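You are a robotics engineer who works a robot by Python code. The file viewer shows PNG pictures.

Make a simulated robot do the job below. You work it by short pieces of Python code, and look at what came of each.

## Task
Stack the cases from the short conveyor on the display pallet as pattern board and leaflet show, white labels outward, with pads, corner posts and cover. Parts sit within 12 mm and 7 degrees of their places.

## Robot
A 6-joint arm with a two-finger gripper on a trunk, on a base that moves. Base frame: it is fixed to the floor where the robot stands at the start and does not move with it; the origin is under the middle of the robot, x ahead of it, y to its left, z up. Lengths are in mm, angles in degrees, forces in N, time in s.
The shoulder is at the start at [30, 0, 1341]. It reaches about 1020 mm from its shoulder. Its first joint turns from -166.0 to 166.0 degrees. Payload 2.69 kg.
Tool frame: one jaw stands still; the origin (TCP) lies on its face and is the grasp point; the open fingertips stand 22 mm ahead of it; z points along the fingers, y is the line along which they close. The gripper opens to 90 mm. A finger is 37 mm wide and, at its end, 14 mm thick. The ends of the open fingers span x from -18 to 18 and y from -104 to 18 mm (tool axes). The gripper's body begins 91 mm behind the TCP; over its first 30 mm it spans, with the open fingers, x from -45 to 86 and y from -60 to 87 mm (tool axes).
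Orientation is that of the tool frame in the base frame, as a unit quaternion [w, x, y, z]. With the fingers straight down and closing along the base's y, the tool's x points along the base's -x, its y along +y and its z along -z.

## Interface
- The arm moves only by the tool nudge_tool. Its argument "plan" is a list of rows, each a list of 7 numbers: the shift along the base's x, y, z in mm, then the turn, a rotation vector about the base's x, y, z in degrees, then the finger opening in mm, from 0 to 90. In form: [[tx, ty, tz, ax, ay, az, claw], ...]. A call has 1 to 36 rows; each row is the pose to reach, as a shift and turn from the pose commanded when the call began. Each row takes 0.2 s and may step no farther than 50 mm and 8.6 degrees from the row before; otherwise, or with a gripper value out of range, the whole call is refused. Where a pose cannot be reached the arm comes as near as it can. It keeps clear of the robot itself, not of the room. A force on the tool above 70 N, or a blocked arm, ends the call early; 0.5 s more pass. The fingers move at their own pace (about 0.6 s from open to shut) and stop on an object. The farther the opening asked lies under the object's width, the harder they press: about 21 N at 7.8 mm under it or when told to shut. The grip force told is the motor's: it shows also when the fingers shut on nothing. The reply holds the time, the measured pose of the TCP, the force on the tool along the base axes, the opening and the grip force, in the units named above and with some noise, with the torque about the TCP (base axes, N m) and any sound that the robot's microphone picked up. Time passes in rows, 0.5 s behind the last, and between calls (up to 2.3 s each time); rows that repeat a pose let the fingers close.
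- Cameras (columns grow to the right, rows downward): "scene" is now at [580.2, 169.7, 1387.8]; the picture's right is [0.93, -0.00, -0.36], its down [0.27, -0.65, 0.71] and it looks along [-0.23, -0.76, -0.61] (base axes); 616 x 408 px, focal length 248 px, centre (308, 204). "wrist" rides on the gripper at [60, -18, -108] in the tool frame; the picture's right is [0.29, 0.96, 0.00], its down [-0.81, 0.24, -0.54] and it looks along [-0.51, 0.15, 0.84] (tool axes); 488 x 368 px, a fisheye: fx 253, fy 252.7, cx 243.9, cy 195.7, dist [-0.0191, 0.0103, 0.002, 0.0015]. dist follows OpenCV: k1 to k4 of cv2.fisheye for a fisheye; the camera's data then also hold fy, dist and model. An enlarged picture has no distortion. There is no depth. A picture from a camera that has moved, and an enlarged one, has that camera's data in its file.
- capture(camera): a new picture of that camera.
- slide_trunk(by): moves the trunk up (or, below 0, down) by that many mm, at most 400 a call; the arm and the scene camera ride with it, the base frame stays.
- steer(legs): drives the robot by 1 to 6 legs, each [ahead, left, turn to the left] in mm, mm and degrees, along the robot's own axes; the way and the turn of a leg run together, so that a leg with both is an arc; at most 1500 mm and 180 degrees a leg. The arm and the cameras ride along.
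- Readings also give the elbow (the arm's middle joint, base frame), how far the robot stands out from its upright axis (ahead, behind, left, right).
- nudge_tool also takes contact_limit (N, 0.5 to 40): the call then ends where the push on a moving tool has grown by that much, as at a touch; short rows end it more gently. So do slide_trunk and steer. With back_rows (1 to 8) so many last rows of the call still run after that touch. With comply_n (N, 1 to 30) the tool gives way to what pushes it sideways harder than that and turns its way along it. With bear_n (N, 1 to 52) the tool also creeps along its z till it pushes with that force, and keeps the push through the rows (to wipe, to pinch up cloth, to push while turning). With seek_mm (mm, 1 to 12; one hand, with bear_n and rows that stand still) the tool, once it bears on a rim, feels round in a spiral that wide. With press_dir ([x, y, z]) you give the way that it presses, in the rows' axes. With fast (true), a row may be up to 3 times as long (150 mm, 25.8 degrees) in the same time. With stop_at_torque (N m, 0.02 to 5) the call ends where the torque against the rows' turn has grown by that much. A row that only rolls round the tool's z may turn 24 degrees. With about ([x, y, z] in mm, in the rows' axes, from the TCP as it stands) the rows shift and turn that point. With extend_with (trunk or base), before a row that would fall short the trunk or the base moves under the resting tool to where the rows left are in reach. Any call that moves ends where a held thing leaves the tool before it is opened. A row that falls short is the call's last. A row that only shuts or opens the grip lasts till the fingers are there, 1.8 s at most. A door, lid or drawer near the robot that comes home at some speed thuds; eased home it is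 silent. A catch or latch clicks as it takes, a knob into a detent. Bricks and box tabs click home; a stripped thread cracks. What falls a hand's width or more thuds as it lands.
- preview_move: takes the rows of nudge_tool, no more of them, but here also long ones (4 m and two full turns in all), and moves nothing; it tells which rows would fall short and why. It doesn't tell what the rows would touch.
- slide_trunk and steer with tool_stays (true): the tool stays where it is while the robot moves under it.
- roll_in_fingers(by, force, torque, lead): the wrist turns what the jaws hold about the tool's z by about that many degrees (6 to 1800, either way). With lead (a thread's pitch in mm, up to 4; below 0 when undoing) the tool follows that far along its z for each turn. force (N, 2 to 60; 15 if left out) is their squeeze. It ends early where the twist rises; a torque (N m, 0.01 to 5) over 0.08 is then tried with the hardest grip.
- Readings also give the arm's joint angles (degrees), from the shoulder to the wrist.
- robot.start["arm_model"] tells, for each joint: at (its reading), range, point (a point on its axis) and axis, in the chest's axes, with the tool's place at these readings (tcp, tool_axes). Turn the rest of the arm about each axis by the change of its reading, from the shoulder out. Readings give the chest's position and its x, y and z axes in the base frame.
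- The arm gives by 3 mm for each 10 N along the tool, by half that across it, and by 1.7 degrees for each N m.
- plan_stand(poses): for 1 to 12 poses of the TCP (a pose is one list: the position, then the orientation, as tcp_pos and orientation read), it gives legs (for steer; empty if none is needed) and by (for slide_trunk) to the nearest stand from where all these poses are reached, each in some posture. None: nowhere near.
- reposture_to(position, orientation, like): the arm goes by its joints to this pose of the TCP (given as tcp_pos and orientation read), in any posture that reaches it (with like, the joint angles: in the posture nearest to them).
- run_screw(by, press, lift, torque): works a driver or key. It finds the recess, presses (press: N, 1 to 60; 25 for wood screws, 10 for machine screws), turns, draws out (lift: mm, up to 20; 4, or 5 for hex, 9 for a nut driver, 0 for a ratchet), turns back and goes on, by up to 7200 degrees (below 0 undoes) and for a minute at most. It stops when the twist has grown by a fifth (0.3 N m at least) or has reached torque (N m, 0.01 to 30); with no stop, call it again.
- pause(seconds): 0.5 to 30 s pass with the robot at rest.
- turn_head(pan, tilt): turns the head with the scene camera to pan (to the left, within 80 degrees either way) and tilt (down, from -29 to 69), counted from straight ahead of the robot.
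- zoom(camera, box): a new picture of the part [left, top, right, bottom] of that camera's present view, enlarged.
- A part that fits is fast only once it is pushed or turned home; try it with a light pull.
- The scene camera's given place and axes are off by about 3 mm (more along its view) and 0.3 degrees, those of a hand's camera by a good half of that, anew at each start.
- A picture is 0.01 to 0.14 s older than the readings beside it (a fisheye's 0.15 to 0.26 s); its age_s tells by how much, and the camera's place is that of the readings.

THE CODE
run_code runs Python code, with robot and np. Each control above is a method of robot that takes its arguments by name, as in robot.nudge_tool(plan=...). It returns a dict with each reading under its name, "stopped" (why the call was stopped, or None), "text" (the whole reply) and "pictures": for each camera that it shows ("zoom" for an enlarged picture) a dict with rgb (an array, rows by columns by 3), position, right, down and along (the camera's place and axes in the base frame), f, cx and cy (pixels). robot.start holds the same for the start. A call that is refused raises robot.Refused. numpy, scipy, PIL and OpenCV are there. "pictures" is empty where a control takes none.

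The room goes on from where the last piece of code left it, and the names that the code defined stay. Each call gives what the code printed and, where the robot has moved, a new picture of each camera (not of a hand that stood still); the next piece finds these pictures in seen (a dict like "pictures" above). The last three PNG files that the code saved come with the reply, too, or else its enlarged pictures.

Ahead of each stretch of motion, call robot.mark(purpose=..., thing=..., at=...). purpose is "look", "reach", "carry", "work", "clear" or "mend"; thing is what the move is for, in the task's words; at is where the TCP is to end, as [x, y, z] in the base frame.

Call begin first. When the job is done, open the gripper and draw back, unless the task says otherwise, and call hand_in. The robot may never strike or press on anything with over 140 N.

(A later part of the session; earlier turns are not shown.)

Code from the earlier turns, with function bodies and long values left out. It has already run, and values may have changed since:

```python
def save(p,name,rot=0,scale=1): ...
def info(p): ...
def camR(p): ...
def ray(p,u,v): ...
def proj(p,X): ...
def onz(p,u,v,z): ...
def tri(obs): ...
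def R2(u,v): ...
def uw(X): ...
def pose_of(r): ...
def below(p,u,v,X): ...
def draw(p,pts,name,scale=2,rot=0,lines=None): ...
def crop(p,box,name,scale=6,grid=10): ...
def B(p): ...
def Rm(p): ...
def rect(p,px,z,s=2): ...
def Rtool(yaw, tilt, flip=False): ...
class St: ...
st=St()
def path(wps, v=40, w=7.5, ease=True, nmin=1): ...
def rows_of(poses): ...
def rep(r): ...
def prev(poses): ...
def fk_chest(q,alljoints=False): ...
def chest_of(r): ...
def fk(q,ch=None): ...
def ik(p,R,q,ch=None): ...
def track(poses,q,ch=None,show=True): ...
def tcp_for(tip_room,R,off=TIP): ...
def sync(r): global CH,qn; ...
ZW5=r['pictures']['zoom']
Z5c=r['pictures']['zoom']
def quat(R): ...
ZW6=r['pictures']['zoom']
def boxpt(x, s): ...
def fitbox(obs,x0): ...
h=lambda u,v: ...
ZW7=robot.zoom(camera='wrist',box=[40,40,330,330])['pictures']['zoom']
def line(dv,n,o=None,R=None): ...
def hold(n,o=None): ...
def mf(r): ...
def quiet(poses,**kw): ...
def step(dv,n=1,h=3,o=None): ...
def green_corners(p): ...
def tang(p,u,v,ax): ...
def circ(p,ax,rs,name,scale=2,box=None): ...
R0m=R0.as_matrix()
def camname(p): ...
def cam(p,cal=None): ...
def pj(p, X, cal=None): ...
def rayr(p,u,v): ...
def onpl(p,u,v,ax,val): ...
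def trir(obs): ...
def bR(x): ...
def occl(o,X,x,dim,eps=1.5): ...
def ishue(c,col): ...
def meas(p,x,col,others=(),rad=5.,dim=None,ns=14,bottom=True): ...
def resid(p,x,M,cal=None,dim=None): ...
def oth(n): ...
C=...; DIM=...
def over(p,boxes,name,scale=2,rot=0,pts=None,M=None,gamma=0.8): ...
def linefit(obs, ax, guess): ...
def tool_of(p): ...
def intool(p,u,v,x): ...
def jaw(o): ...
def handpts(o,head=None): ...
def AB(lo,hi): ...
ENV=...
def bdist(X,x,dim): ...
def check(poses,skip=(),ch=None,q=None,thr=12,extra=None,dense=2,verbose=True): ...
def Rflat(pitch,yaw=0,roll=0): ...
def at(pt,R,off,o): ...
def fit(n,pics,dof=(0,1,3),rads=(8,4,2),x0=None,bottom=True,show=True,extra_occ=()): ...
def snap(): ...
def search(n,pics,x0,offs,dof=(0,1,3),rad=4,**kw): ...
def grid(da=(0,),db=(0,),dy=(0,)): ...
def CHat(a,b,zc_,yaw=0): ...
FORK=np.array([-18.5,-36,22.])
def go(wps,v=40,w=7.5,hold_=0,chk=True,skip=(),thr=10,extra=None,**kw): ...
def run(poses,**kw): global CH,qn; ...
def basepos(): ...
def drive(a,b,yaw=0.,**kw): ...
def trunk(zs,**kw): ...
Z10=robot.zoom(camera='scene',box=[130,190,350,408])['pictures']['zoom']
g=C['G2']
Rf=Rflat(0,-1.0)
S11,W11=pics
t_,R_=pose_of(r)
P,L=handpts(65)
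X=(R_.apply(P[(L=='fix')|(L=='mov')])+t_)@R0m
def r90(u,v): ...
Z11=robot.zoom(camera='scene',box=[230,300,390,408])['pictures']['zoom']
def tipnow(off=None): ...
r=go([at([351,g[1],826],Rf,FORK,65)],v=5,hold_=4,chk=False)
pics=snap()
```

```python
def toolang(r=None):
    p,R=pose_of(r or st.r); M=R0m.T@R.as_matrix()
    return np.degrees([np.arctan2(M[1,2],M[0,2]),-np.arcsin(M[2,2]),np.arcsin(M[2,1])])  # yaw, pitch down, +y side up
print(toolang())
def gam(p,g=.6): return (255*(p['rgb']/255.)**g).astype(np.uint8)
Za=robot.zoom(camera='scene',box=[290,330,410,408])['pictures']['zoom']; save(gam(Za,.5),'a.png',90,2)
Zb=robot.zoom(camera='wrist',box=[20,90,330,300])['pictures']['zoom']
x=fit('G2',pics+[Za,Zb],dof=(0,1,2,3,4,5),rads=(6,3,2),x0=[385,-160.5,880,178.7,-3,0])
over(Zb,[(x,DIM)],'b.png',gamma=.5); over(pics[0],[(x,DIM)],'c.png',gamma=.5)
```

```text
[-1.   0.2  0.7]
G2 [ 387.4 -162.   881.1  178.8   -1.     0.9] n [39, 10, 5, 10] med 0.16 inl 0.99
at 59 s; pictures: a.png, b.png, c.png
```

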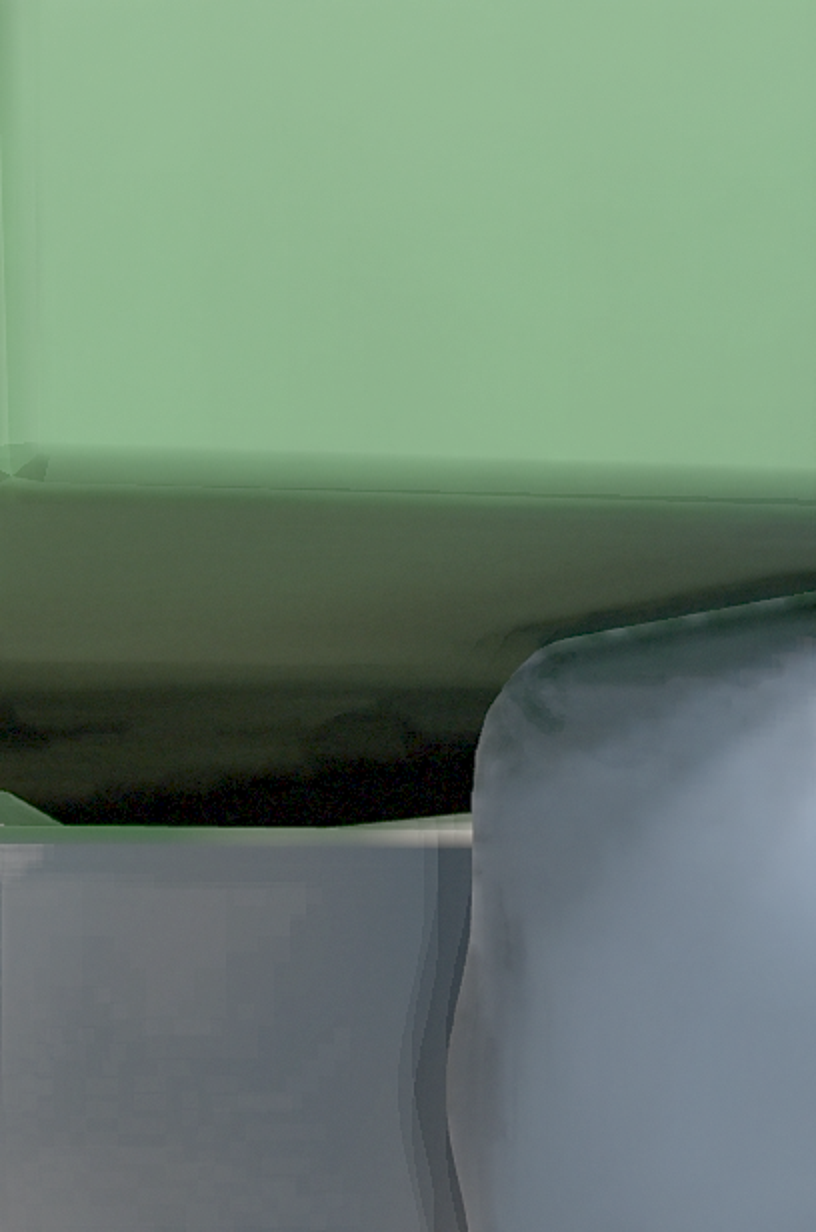

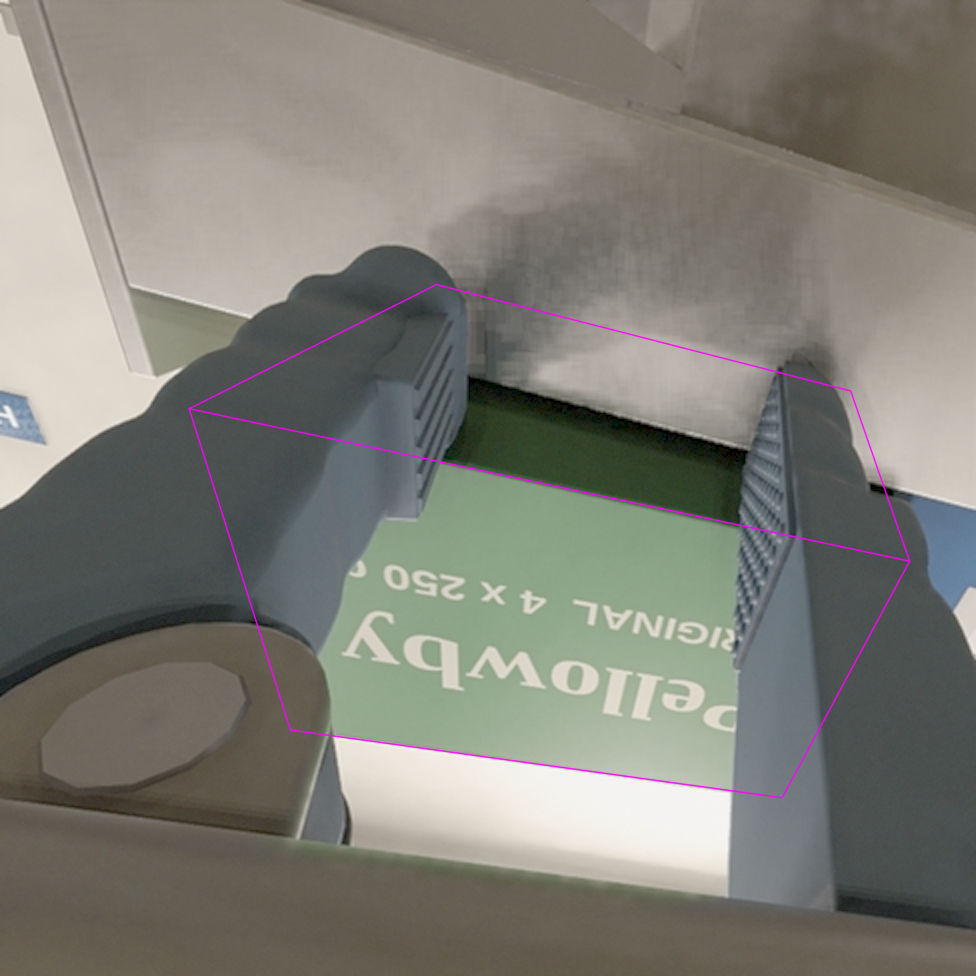

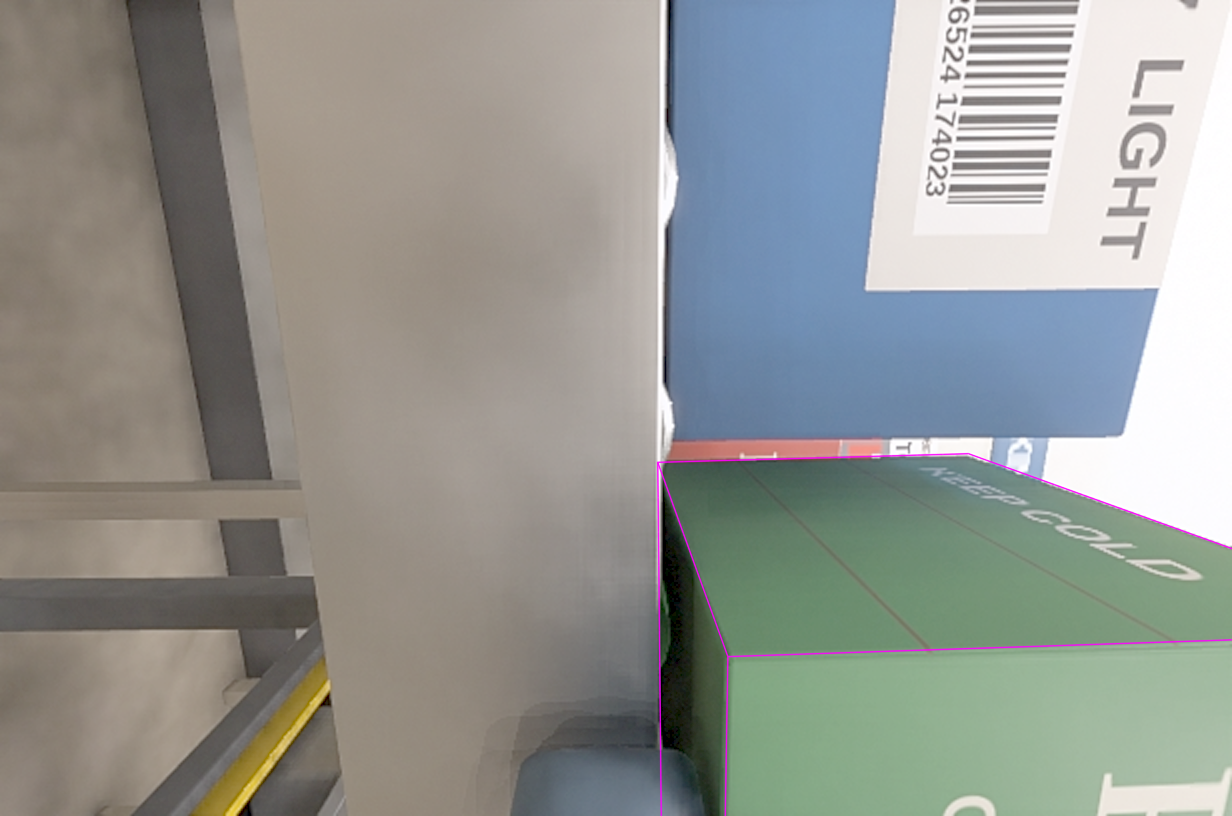

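```python
def load(r):
    F=mf(r); T=Rm(r['ft_torque'])*1000
    return 'Fz %.1f y %.0f z %.0f'%(F[2],T[0]/F[2] if abs(F[2])>1 else 0,-T[1]/F[2] if abs(F[2])>1 else 0)
Rf=Rflat(0,-1.0,1.6)
r=go([at([351,g[1],825.5],Rf,FORK,65)],hold_=5,chk=False); print('tip',tipnow(),toolang(),load(r))
pics=snap(); fit('G2',pics,dof=(0,1,2,3,4,5),rads=(6,3,2)); xb=C['B1'].copy(); fit('B1',pics,dof=(0,1,2),rads=(6,3,2)); C['B1']=xb
```

```text
tcp [ 330.3 -122.   806.1] cmd [ 329.6 -123.6  808. ] F [ 0.2 -0.5 -5.9] T [218.  97.  10.] o 65.7 g 0.0 
tip [ 351.9 -158.9  823.2] [-0.8  0.3  2.1] Fz -5.9 y -37 z 16
G2 [ 385.1 -161.3  878.6  178.6   -0.6    0.4] n [37, 10] med 0.06 inl 1.0
B1 [439.5  25.2 876.9   2.7   0.    0. ] n [16, 13] med 0.06 inl 1.0
at 61 s; pictures: scene, wrist
```

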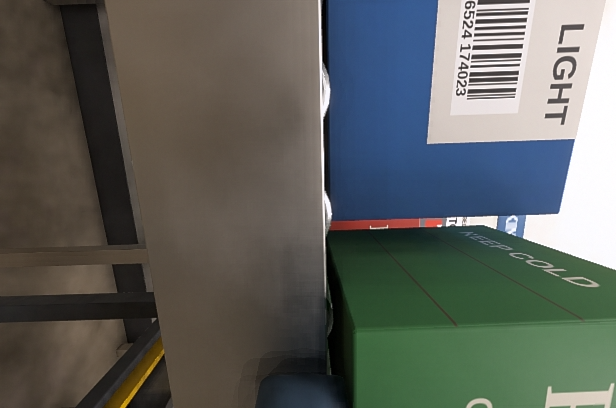

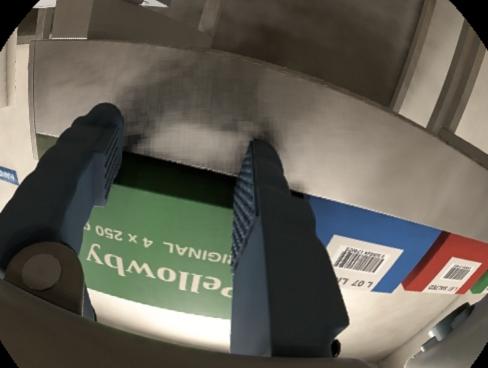

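```python
robot.mark(purpose='work',thing='draw the green case out over the rail',at=list(map(float,st.p+B([-52,0,0]))))
r=go([(st.p+B([-52,0,0.5]),Rf,65)],v=9,hold_=3,chk=False); print('tip',tipnow(),toolang(),load(r))
pics=snap(); x=search('G2',pics,C['G2']-[52,0,0,0,0,0],grid(range(-3,13,3),(-3,0,3),(-3,0,3)),dof=(0,1,2,3,4,5))
```

```text
tcp [ 277.4 -123.9  807.3] cmd [ 277.6 -123.6  808.5] F [ 1.1 -1.2 -5.5] T [-20.  97. -30.] o 65.7 g 0.0 
tip [ 299.  -160.8  824.7] [-0.9  0.3  1.6] Fz -5.5 y 4 z 18
G2 [ 349.4 -158.1  877.6  183.5   -0.1   -1.1] n [49, 12] med 0.12 inl 1.0
at 63 s; pictures: scene, wrist
```

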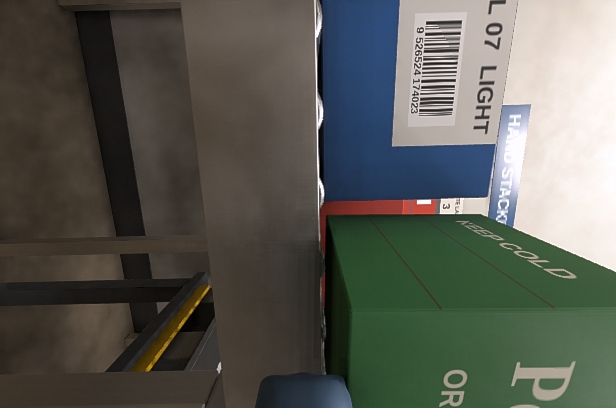

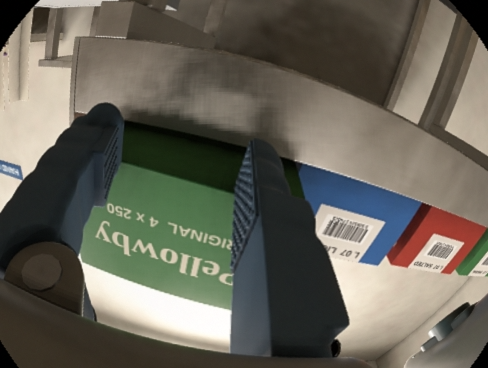

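```python
Za=robot.zoom(camera='scene',box=[240,330,380,408])['pictures']['zoom']; 
t_,R_=pose_of(st.r); Tr=Rm(t_); Rr=R0m.T@R_.as_matrix()
pts=[Tr+Rr@[x,y,z] for x in(-18.5,18.5) for y in (0,14) for z in (22,12,2)]
over(Za,[(C['G2'],DIM)],'a.png',rot=90,pts=pts,gamma=.5)
Zb=robot.zoom(camera='wrist',box=[50,90,170,230])['pictures']['zoom']; over(Zb,[(C['G2'],DIM)],'b.png',gamma=.5)
Zc=robot.zoom(camera='wrist',box=[200,120,330,290])['pictures']['zoom']; over(Zc,[(C['G2'],DIM)],'c.png',pts=pts,gamma=.5)
def incase(x):
    t_,R_=pose_of(st.r); Tr=Rm(t_); Rr=R0m.T@R_.as_matrix()
    return np.array([Rr.T@(x[:3]+bR(x)@(np.array(s)*DIM/2)-Tr) for s in [(1,1,-1),(1,-1,-1),(-1,-1,-1),(-1,1,-1),(0,0,0)]])
print(incase(C['G2']))
```

```text
[[ -13.9 -117.8   24.2]
 [ -12.6   46.3   11.6]
 [ -12.8   54.6  120.3]
 [ -14.1 -109.4  132.9]
 [ -71.6  -31.1   72.1]]
at 63 s; pictures: a.png, b.png, c.png
```

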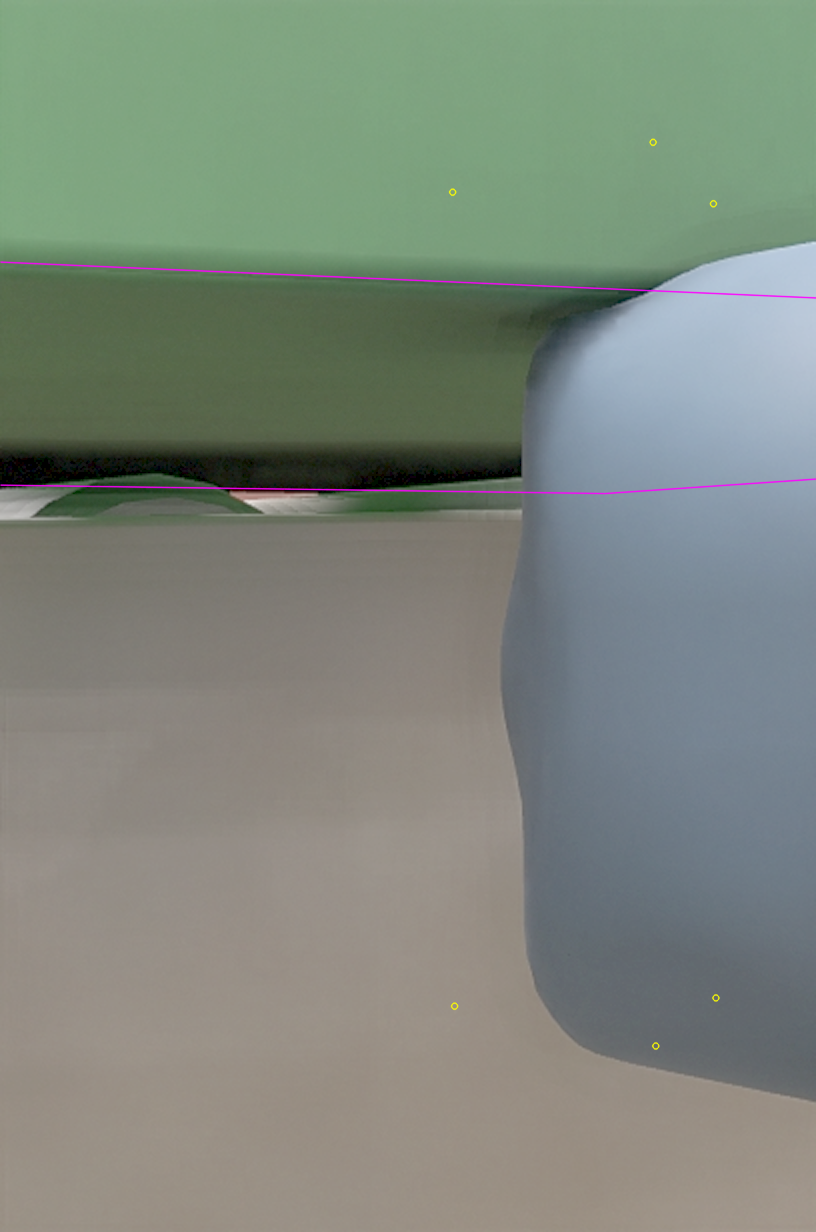

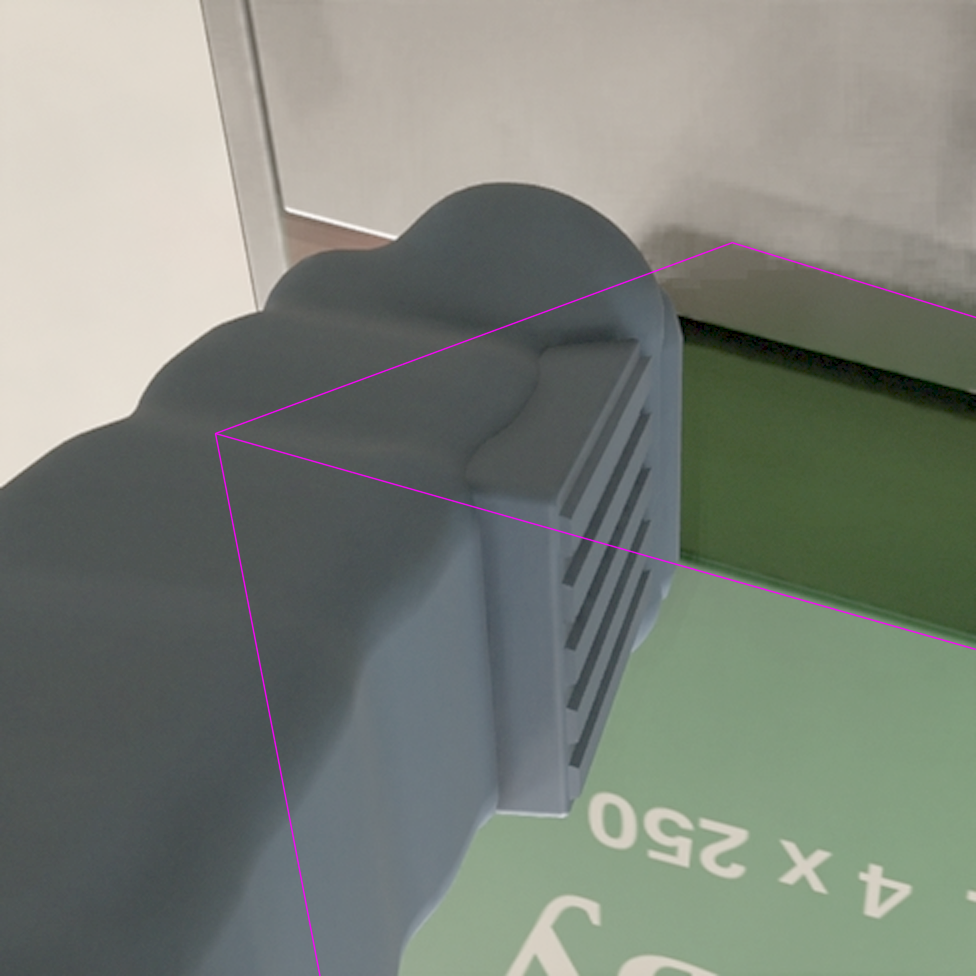

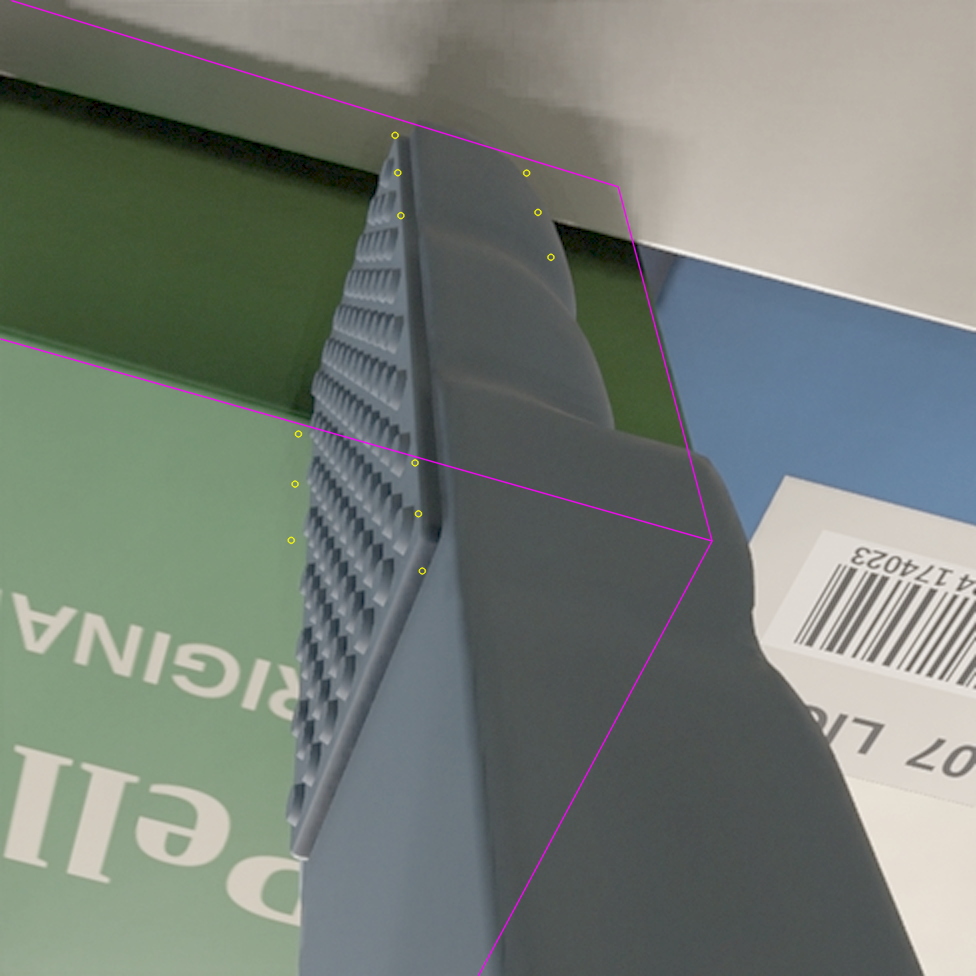

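```python
def toolfromcam(p):
    return tool_of(p)
def rel(x,pw):
    Tr,Rr=tool_of(pw)
    return np.array([Rr.T@(x[:3]+bR(x)@(np.array(s)*DIM/2)-Tr) for s in [(1,1,-1),(1,-1,-1),(-1,-1,-1),(-1,1,-1),(0,0,0)]])
print('tool from cam',tool_of(pics[1])[0],'read',Rm(pose_of(st.r)[0])); print(rel(C['G2'],pics[1]))
robot.mark(purpose='work',thing='slide the fingers under the green case',at=list(map(float,st.p+B([52,0,-6]))))
r=go([(st.p+B([18,0,-2.5]),Rf,65)],v=5,hold_=4,chk=False); print('tip',tipnow(),toolang(),load(r))
pics=snap(); x=search('G2',pics,C['G2'],grid(range(-3,19,3),(-3,0,3),(-3,0,3)),dof=(0,1,2,3,4,5)); print('tool from cam',tool_of(pics[1])[0]); print(rel(x,pics[1]))
```

```text
tool from cam [ 277.3 -123.7  805.5] read [ 277.4 -123.9  807.3]
[[ -15.9 -117.9   24.3]
 [ -14.3   46.2   11.8]
 [ -14.1   54.5  120.5]
 [ -15.7 -109.6  133.1]
 [ -73.2  -31.1   72.5]]
tcp [ 293.4 -122.5  805.1] cmd [ 295.6 -123.6  806. ] F [-1.6  1.2 -2.9] T [-55. -12.  20.] o 65.7 g 0.0 
tip [ 314.9 -159.4  822.5] [-0.9  0.2  1.7] Fz -2.9 y 19 z -4
G2 [ 362.5 -159.9  877.2  179.8   -0.2    0.4] n [48, 15] med 0.18 inl 0.99
tool from cam [ 292.4 -124.2  803.7]
[[ -19.8 -117.5   16.7]
 [ -13.5   46.9   15. ]
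 [ -13.4   48.1  124.1]
 [ -19.7 -116.4  125.8]
 [ -74.8  -32.5   70.4]]
at 65 s; pictures: scene, wrist
```

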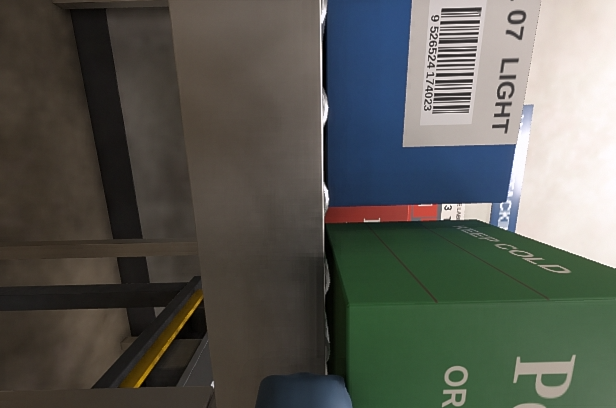

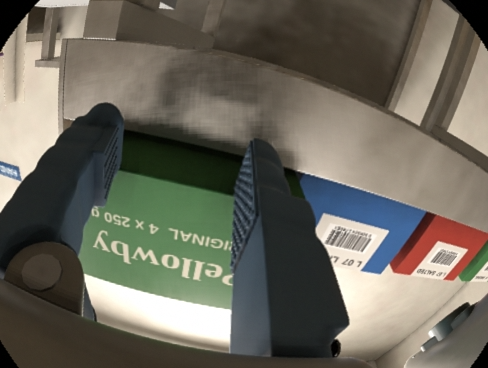

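```python
Rf=Rflat(0,-0.5,1.2)
def look(n,exp,da=range(-9,10,3),dof=(0,1,2,3,4,5),dy=(-3,0,3),db=(-3,0,3),showrel=True):
    global pics
    pics=snap(); x=search(n,pics,exp,grid(da,db,dy),dof=dof)
    if showrel:
        Q=rel(x,pics[1]); near=Q[:4][np.argsort(Q[:4,2])[:2]]; near=near[np.argsort(near[:,1])]
        e=lambda y:near[0]+(near[1]-near[0])*(y-near[0,1])/(near[1,1]-near[0,1])
        print('  near edge at mov',e(-75)[[0,2]],'at fix',e(8)[[0,2]],'centre',Q[4],'tool(cam)',tool_of(pics[1])[0])
    return x
p0=st.p.copy()
r=quiet([(p0+B([1,0,-3]),Rf,65),(p0+B([4,0,-6]),Rf,65),(p0+B([10,0,-7]),Rf,65),(p0+B([17,0,-7]),Rf,65),(p0+B([24,0,-7]),Rf,65),(p0+B([30,0,-7]),Rf,65),(p0+B([34,0,-7]),Rf,65)]+[(p0+B([34,0,-7]),Rf,65)]*3); print('tip',tipnow(),toolang(),load(r))
x=look('G2',C['G2']+[-5,0,0,0,5,0],da=range(-6,30,3))
```

```text
tcp [ 328.1 -123.4  797.1] cmd [ 329.6 -123.6  799. ] F [-0.4  0.4 -2.1] T [-38. -59.   0.] o 65.7 g 0.1 
tip [ 349.8 -159.9  815. ] [-0.5 -0.1  1.1] Fz -2.1 y 18 z -28
G2 [ 359.5 -158.9  876.6  180.2    6.8    0.2] n [24, 12] med 0.1 inl 0.98
  near edge at mov [-17.8 -13.1] at fix [-15.9 -14.1] centre [-81.  -32.2  33.8] tool(cam) [ 326.2 -124.8  796.1]
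at 67 s; pictures: scene, wrist
```

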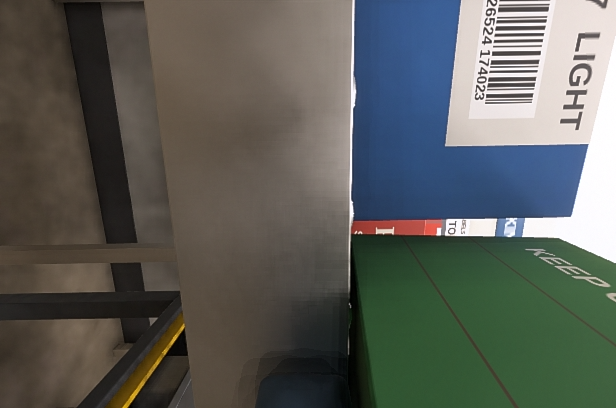

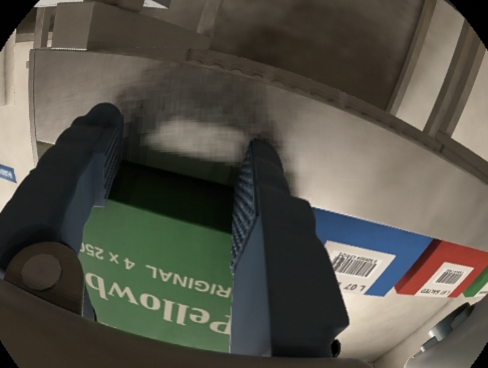

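```python
robot.mark(purpose='work',thing='draw the green case out over the rail',at=list(map(float,st.p+B([-40,0,15]))))
Rf=Rflat(0,-0.5,1.5); p0=st.p.copy()
r=quiet([(p0+B([0,0,dz]),Rf,65) for dz in (3,7,11,15,15,15,15)]); print('tip',tipnow(),toolang(),load(r))
x=look('G2',C['G2']*[1,1,1,1,0,0]+[10,0,5,0,-5,0])
p0=st.p.copy()
r=quiet([(p0+B([-d,0,0]),Rf,65) for d in (2,6,11,16,21,24,25,25,25,25)]); print('tip',tipnow(),toolang(),load(r))
x=look('G2',C['G2']-[25,0,0,0,0,0],da=range(-3,25,3))
```

```text
tcp [ 328.5 -123.5  810.3] cmd [ 329.6 -123.6  814. ] F [ 0.5  0.5 -7.5] T [118. 126.  80.] o 65.7 g 0.1 
tip [ 350.3 -160.2  827.5] [-0.4  0.4  1.8] Fz -7.5 y -16 z 17
G2 [ 370.9 -160.4  882.1  183.6   -5.    -0.4] n [26, 9] med 0.09 inl 1.0
  near edge at mov [-20.  -13.6] at fix [-18.1 -19.3] centre [-72.4 -33.3  43. ] tool(cam) [ 328.  -124.7  810.8]
tcp [ 305.4 -123.7  811.1] cmd [ 304.6 -123.6  814. ] F [ 1.1 -0.7 -7.5] T [118. 162.  30.] o 65.7 g 0.1 
tip [ 327.3 -160.3  828.4] [-0.3  0.3  1.8] Fz -7.5 y -16 z 22
G2 [ 350.  -160.3  882.8  187.8   -4.5   -0.4] n [32, 11] med 0.17 inl 0.96
  near edge at mov [-20.1  -6. ] at fix [-18.  -17.8] centre [-72.9 -32.1  47.5] tool(cam) [ 302.5 -125.6  811. ]
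at 71 s; pictures: scene, wrist
```

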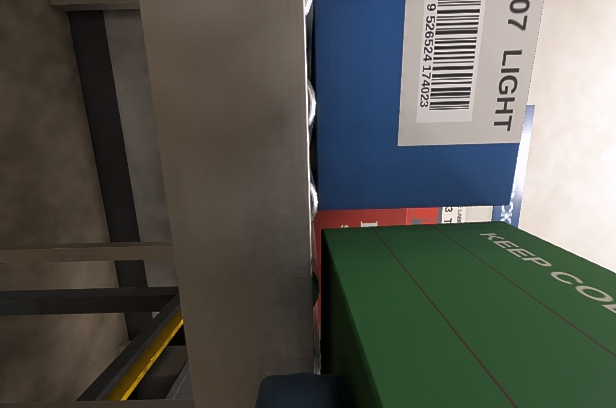

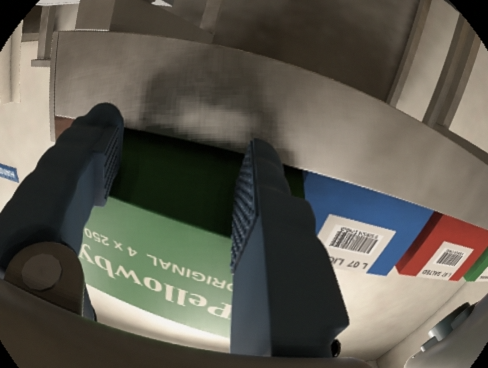

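```python
FT=np.array([-15.,7,20]); ft=Rm(st.p+st.R.apply(FT))
Rf=Rflat(0,-0.5,1.0)
r=go([at(ft,Rf,FT,65)],hold_=3,chk=False); print(toolang(),load(r))
Rf=Rflat(0,-8.5,1.0)
r=go([at(ft+[-7,0,0],Rf,FT,65)],v=3,w=1.5,hold_=3,chk=False); print('tip',tipnow(),toolang(),load(r))
x=look('G2',C['G2']-[12,0,0,8,0,0],da=range(-3,13,3),dy=(-3,0,3,6,9),db=(-6,-3,0,3))
```

```text
tcp [ 305.4 -123.7  811.2] cmd [ 304.6 -123.7  814.1] F [-0.1  0.2 -7.3] T [ 57. 106.  30.] o 65.7 g 0.0 
[-0.5  0.4  1.3] Fz -7.3 y -8 z 15
tcp [ 296.4 -121.2  811.3] cmd [ 296.9 -120.9  814.1] F [ 0.9  0.4 -7.3] T [171. 115.  50.] o 65.7 g 0.1 
tip [ 313.2 -160.3  828.8] [-8.1  0.2  1.4] Fz -7.3 y -23 z 16
G2 [ 342.7 -161.3  881.7  186.7   -4.4   -1.2] n [33, 12] med 0.25 inl 1.0
  near edge at mov [-18.8   2.4] at fix [-18.3 -19.3] centre [-72.3 -30.2  51.7] tool(cam) [ 295.8 -122.3  810.3]
at 74 s; pictures: scene, wrist
```

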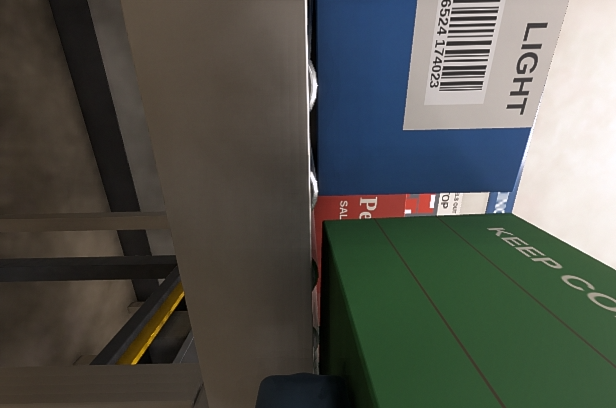

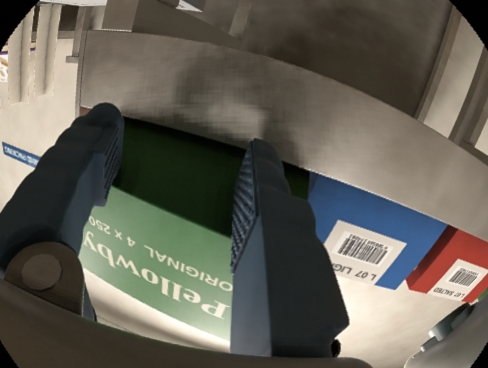

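```python
ft=Rm(st.p+st.R.apply(FT))
Rf=Rflat(0,-8.5,-1.4)
r=go([at(ft,Rf,FT,65)],w=1.5,hold_=4,chk=False); print(toolang(),load(r))
yl=Rm(r['ft_torque'])[0]*1000/mf(r)[2]
if yl<-38:
    Rf=Rflat(0,-15,-1.4)
    r=go([at(ft,Rf,FT,65)],v=3,w=1.5,hold_=3,chk=False); print('tip',tipnow(),toolang(),load(r))
x=look('G2',C['G2']-[3,0,0,3,0,0],da=range(-6,7,3),dy=(-6,-3,0,3),db=(-6,-3,0,3,6))
```

```text
tcp [ 296.5 -121.6  811.7] cmd [ 296.8 -121.5  814.4] F [ 0.3  0.4 -5.5] T [338.   6.  40.] o 64.9 g 0.0 
[-8.4  0.2 -0.8] Fz -5.5 y -62 z 1
tcp [ 297.4 -119.1  812.9] cmd [ 296.5 -119.1  814.4] F [ 1.7  0.9 -5.4] T [345. -57. 120.] o 64.8 g 0.1 
tip [ 309.8 -159.2  831.9] [-14.6   0.1  -0.9] Fz -5.4 y -64 z -11
G2 [ 340.5 -158.3  882.7  182.8   -6.3    0. ] n [36, 12] med 0.1 inl 0.96
  near edge at mov [-19.2   5.5] at fix [-20.4 -20.9] centre [-71.9 -25.9  53.2] tool(cam) [ 295.4 -120.6  810.4]
at 77 s; pictures: scene, wrist
```

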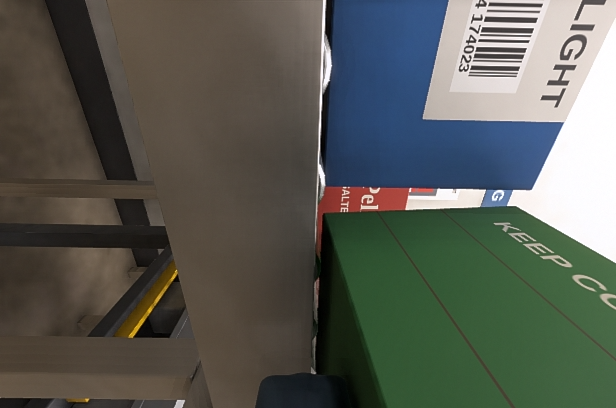

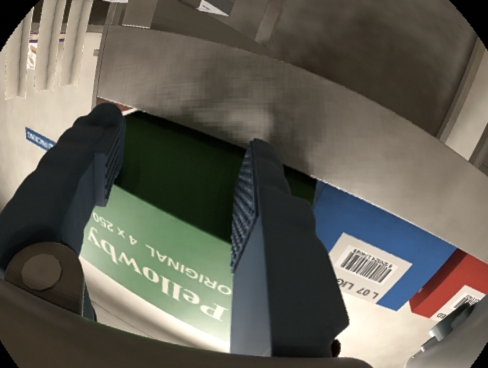

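```python
robot.mark(purpose='work',thing='slide the fingers under the green case',at=list(map(float,B([329,-124,799]))))
Rf=Rflat(-3,0,-0.3)
ps=path([(B([297,-122,806]),Rflat(0,-6,-0.5),65),(B([298,-123,797]),Rf,65)],v=4,w=2.5)
r=quiet(ps+[ps[-1]]*3); print('tip',tipnow(),toolang(),load(r))
x=look('G2',[329,-158,874,182.5,7,0],da=range(-9,10,3))
```

```text
tcp [ 295.8 -123.4  793.1] cmd [ 298. -123.  797.] F [-1.6 -1.8 -5.8] T [ 405.   -1. -110.] o 66.6 g 2.1 
tip [ 316.7 -159.5  812.6] [-0.3 -3.   0.1] Fz -5.8 y -69 z -0
G2 [ 337.5 -160.5  874.4  191.1    6.3    1.4] n [37, 14] med 0.19 inl 1.0
  near edge at mov [-18.5   3.3] at fix [-16.8 -13. ] centre [-79.3 -35.2  47.5] tool(cam) [ 294.2 -124.8  793. ]
at 80 s; pictures: scene, wrist
```

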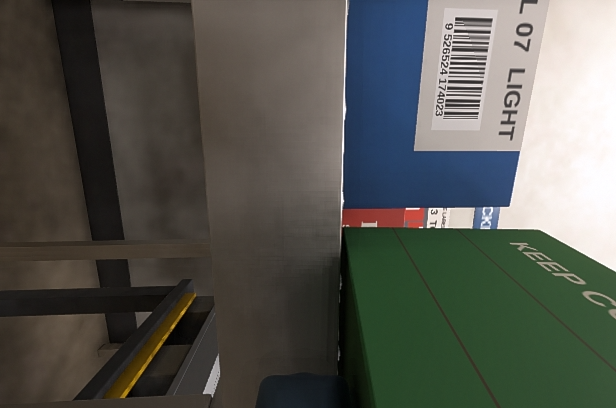

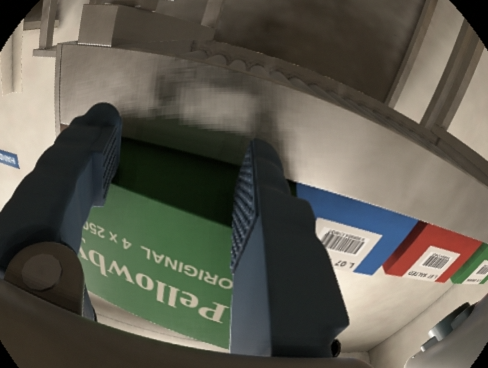

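```python
robot.mark(purpose='mend',thing='square the green case on the rail',at=list(map(float,B([275,-123,808]))))
Rf=Rflat(0,0,-0.8)
ps=path([(B([297,-123.5,808]),Rf,65)],v=4,w=2.5); ps2=[(B([297-d,-123.5,808]),Rf,65) for d in (0,2,6,11,16,20,22,22,22,22)]
r=quiet(ps+ps2); print('tip',tipnow(),toolang(),load(r))
x=look('G2',[335,-158,880,183,-3,0],da=range(-9,10,3),dy=(-6,-3,0,3,6),db=(-6,-3,0,3,6))
```

```text
tcp [ 274.7 -123.8  806.1] cmd [ 275.  -123.5  808. ] F [ 1.8  1.3 -5.7] T [379.  87. 140.] o 64.7 g 0.1 
tip [ 297.1 -159.4  824.8] [ 0.5  0.2 -0.5] Fz -5.7 y -67 z 15
G2 [ 337.2 -159.4  879.6  185.    -2.9    0.2] n [47, 14] med 0.15 inl 0.99
  near edge at mov [-18.1   9.2] at fix [-18.4   2.5] centre [-73.7 -35.7  63.5] tool(cam) [ 273.4 -124.8  805.7]
at 83 s; pictures: scene, wrist
```

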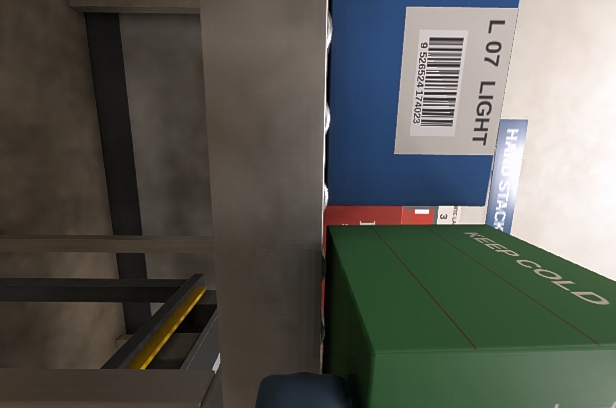

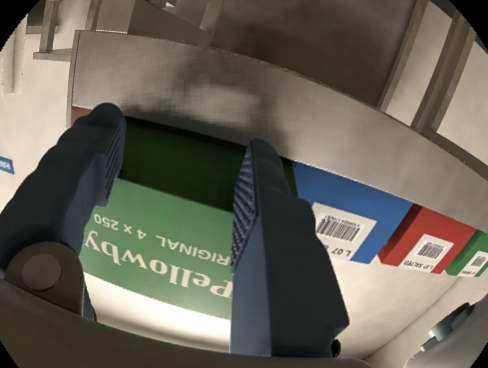

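```python
FT2=np.array([-15.9,7,2]); ft=Rm(st.p+st.R.apply(FT2)); print(ft)
robot.mark(purpose='work',thing='slide the fingers under the green case',at=list(map(float,B([329,-124,796]))))
Rf=Rflat(-2,0,4)
ps=path([at(ft+[0,0,0],Rflat(0,0,2.5),FT2,65),at([ft[0]+1,ft[1],810.5],Rf,FT2,65)],v=4,w=2)
r=quiet(ps+[ps[-1]]*3); print('tip',tipnow(),toolang(),load(r))
x=look('G2',[327,-159,874,185,7,0],da=range(-6,10,3))
```

```text
[ 277.  -116.3  823.8]
tcp [ 276.  -122.1  792.3] cmd [ 276.6 -122.2  794.1] F [-0.5  0.2 -4.9] T [-19. -47.  10.] o 65.6 g 0.1 
tip [ 297.5 -159.2  809. ] [ 0.  -1.8  3.9] Fz -4.9 y 4 z -10
G2 [ 325.8 -160.   871.4  185.6    7.7    1. ] n [24, 25] med 0.11 inl 1.0
  near edge at mov [-22.   10.2] at fix [-15.    2.5] centre [-82.  -30.7  55.1] tool(cam) [ 273.4 -123.7  789.9]
at 85 s; pictures: scene, wrist
```

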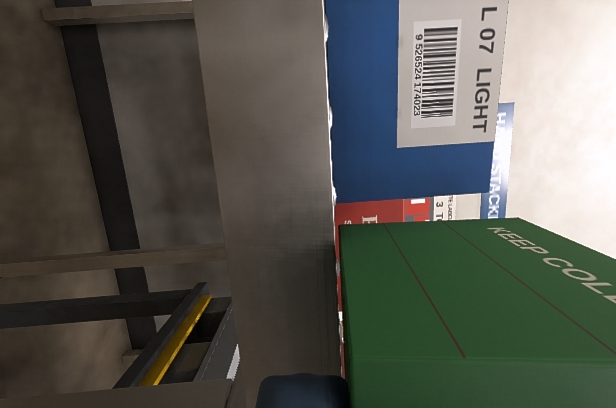

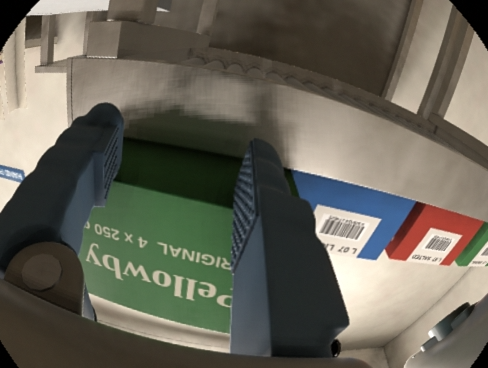

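```python
MT=np.array([-17.,-35,6]); mt=Rm(st.p+st.R.apply(MT)); print(mt)
Rf=Rflat(-2,0,-2.5)
ps=hold(1,50)+hold(1,35)+hold(2,22); st.o=22
ps+=path([at(mt+[0,-1,1.5],Rf,MT,22)],v=4,w=2)
r=quiet(ps+[ps[-1]]*3); print('tip',tipnow(),toolang(),load(r))
p0=st.p.copy()
r=quiet([(p0+B([d,0,0]),Rf,22) for d in (2,6,11,16,20,22,22,22,22)]); print('tip',tipnow(),toolang(),load(r))
x=look('G2',C['G2'],da=range(-3,22,3))
```

```text
[ 282.1 -158.3  808.8]
tcp [ 276.4 -125.3  788.6] cmd [ 276.7 -125.   791.6] F [-0.6  0.2 -5.3] T [141.  15.   0.] o 21.2 g 0.1 
tip [ 298.  -160.5  809.1] [ 0.2 -1.6 -2.3] Fz -5.3 y -27 z 3
tcp [ 296.4 -125.6  790. ] cmd [ 298.7 -125.   791.6] F [-2.6  0.2 -5.9] T [ 259.  -61. -120.] o 21.2 g 0.1 
tip [ 317.7 -160.8  810.7] [-0.1 -2.  -2.3] Fz -5.9 y -44 z -10
G2 [ 331.4 -160.3  872.3  184.3   10.     0.6] n [33, 23] med 0.16 inl 1.0
  near edge at mov [-14.1  -3.1] at fix [-16.8  -9.1] centre [-80.7 -35.6  39.9] tool(cam) [ 294.5 -127.9  788.8]
at 91 s; pictures: scene, wrist
```

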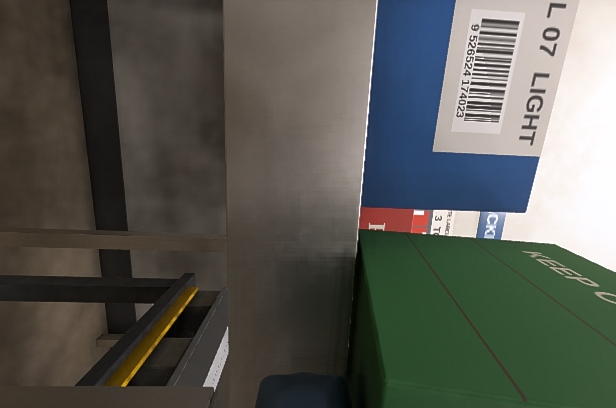

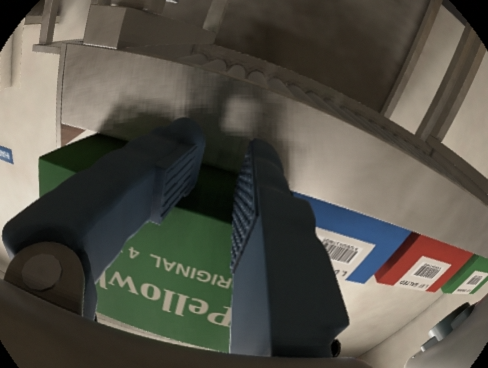

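```python
robot.mark(purpose='work',thing='draw the green case out over the rail',at=list(map(float,B([281,-125,808]))))
Rf=Rflat(0,0,-2.5)
ps=path([(B([297,-125,807.5]),Rf,22)],v=5,w=2.5); ps2=[(B([297-d,-125,807.5]),Rf,22) for d in (0,2,6,11,15,17,17,17,17)]
r=quiet(ps+ps2); print('tip',tipnow(),toolang(),load(r))
x=look('G2',[330,-160,880,184,-3,0],da=range(-6,13,3))
def nearedge(x):
    Q=np.array([x[:3]+bR(x)@(np.array(s)*DIM/2) for s in [(1,1,-1),(1,-1,-1),(-1,-1,-1),(-1,1,-1)]]); Q=Q[np.argsort(Q[:,0])]
    return Q[:2].mean(0),Q[2:].mean(0),Q[2,0]
print(nearedge(x))
```

```text
tcp [ 278.5 -125.7  805.7] cmd [ 280.  -125.   807.5] F [ 1.4 -0.2 -5.9] T [190.  91.  50.] o 21.4 g 0.2 
tip [ 300.7 -160.9  825.4] [ 0.1  0.3 -2.2] Fz -5.9 y -32 z 15
G2 [ 335.3 -159.5  879.6  184.5   -3.    -0.2] n [42, 14] med 0.19 inl 1.0
  near edge at mov [-17.3   2.1] at fix [-20.7  -4.1] centre [-74.4 -35.7  56.6] tool(cam) [ 278.4 -126.9  804.1]
(array([ 277.9, -163.9,  824.3]), array([ 386.5, -155.3,  818.5]), np.float64(380.0438347759477))
at 94 s; pictures: scene, wrist
```

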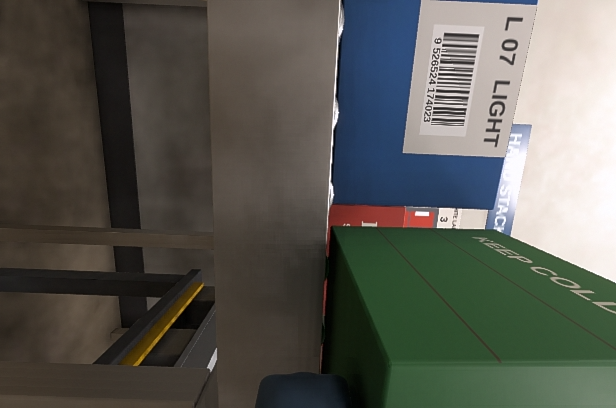

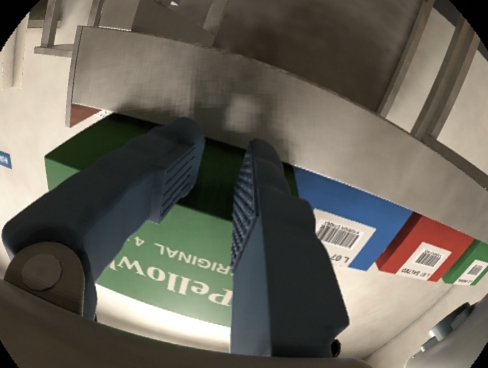

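```python
p0=st.p.copy()
r=quiet([(p0+B([-d,0,0]),Rf,22) for d in (2,5,9,11,11,11,11)]); print('tip',tipnow(),toolang(),load(r))
x=look('G2',C['G2']-[10,0,0,0,0,0],da=range(-6,10,3)); ne=nearedge(x); print(ne)
Q=rel(x,pics[1]); ze=np.sort(Q[:4,2])[:2].mean(); print('edge z',ze)
assert ze<8 and ne[2]>362
ME=np.array([-16.5,-35,ze]); me=Rm(st.p+st.R.apply(ME)); off=me-np.array([ne[0][0],me[1],ne[0][2]-2]); print(me,off)
Lr=354-ne[0][0]
wp=[at([me[0]+0.5,me[1],813+3.5],Rflat(0,0,-2.5),ME,22),at([me[0]+2,me[1],801+3.5],Rflat(-4,0,-2.5),ME,22),at([me[0]+5,me[1],815-Lr*np.sin(np.radians(18))+3.5],Rflat(-11,0,-2.5),ME,22)]
ps=path(wp,v=5,w=2.5); check(ps,skip=('G2',))
r=quiet(ps+[ps[-1]]*3); Rf=st.R; print('tip',tipnow(),toolang(),load(r))
x=look('G2',[307,-160,862,184.5,18,0],da=range(-9,10,3)); print(nearedge(x))
```

```text
tcp [ 269.1 -125.3  806. ] cmd [ 269.  -125.   807.5] F [ 2.1  0.1 -5.7] T [138. 101.  50.] o 22.2 g 0.0 
tip [ 291.4 -160.5  825.7] [ 0.3  0.3 -2.2] Fz -5.7 y -24 z 18
G2 [ 329.5 -159.   879.4  184.3   -3.    -0.3] n [45, 22] med 0.21 inl 1.0
  near edge at mov [-16.9   6.8] at fix [-20.4   1. ] centre [-74.1 -36.   61.4] tool(cam) [ 267.6 -126.2  804.3]
(array([ 272.1, -163.1,  824.2]), array([ 380.7, -154.8,  818.4]), np.float64(374.44688297952894))
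edge z 4.193627402342472
[ 273.2 -159.2  825.5] [1.1 0.  3.4]
rows 10 ikerr 0.0 jmargin 8 minJ5 94 maxdq 2 qend [ -33.   73.    0.  114.   34. -107.    2.] near {}
tcp [ 276.1 -125.5  772. ] cmd [ 277.5 -125.   774.7] F [-0.3  0.6 -6.8] T [263.  19. -10.] o 21.1 g 0.1 
tip [ 293.9 -160.7  795.8] [  0.1 -11.1  -2.3] Fz -6.8 y -39 z 3
G2 [ 310.6 -159.8  863.4  185.1   18.     1.5] n [44, 21] med 0.12 inl 0.97
  near edge at mov [-17.3   8.5] at fix [-19.7   1.8] centre [-82.9 -36.5  52.4] tool(cam) [ 275.3 -126.6  770.7]
(array([ 277. , -164.4,  791.2]), array([ 380.3, -155.2,  824.9]), np.float64(373.7436922008998))
at 98 s; pictures: scene, wrist
```

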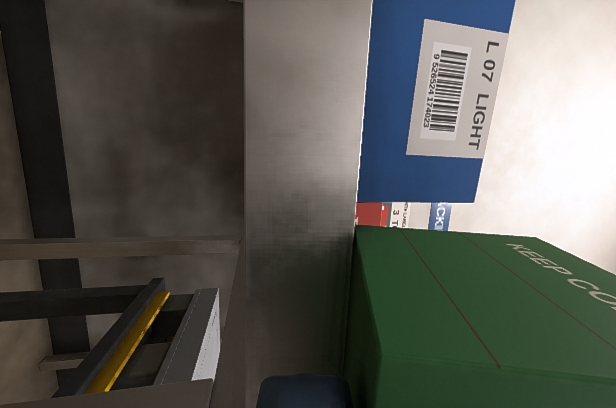

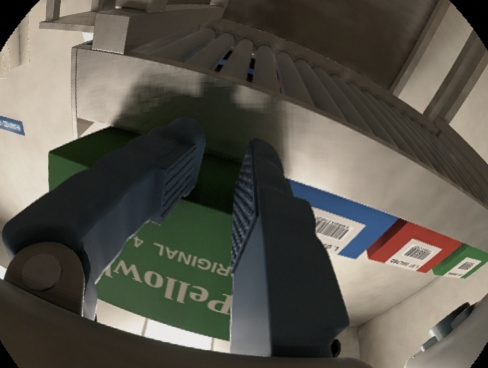

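```python
robot.mark(purpose='work',thing='slide the fingers under the green case',at=list(map(float,st.p+Rf.apply([0,0,50]))))
p0=st.p.copy(); zd=Rf.apply([0,0,1])
r=quiet([(p0+zd*d,Rf,22) for d in (2,6,12,18,24,28,30,30,30,30)]); print('tip',tipnow(),toolang(),load(r))
x=look('G2',C['G2'],da=range(-3,25,3)); print(nearedge(x))
```

```text
tcp [ 304.3 -124.1  779.7] cmd [ 307.  -125.   780.4] F [-2.  0. -7.] T [ 332. -205. -100.] o 21.8 g 0.0 
tip [ 321.9 -159.5  803.5] [ -0.1 -11.4  -2.1] Fz -7.0 y -48 z -29
G2 [ 315.  -159.8  865.3  187.1   19.7    2.6] n [36, 17] med 0.17 inl 0.95
  near edge at mov [-15.5 -11.9] at fix [-16.7 -21.5] centre [-81.7 -36.8  29.2] tool(cam) [ 302.9 -126.   778.2]
(array([ 283.9, -166.4,  792.1]), array([ 385.7, -153.6,  828.9]), np.float64(376.7678612414105))
at 100 s; pictures: scene, wrist
```

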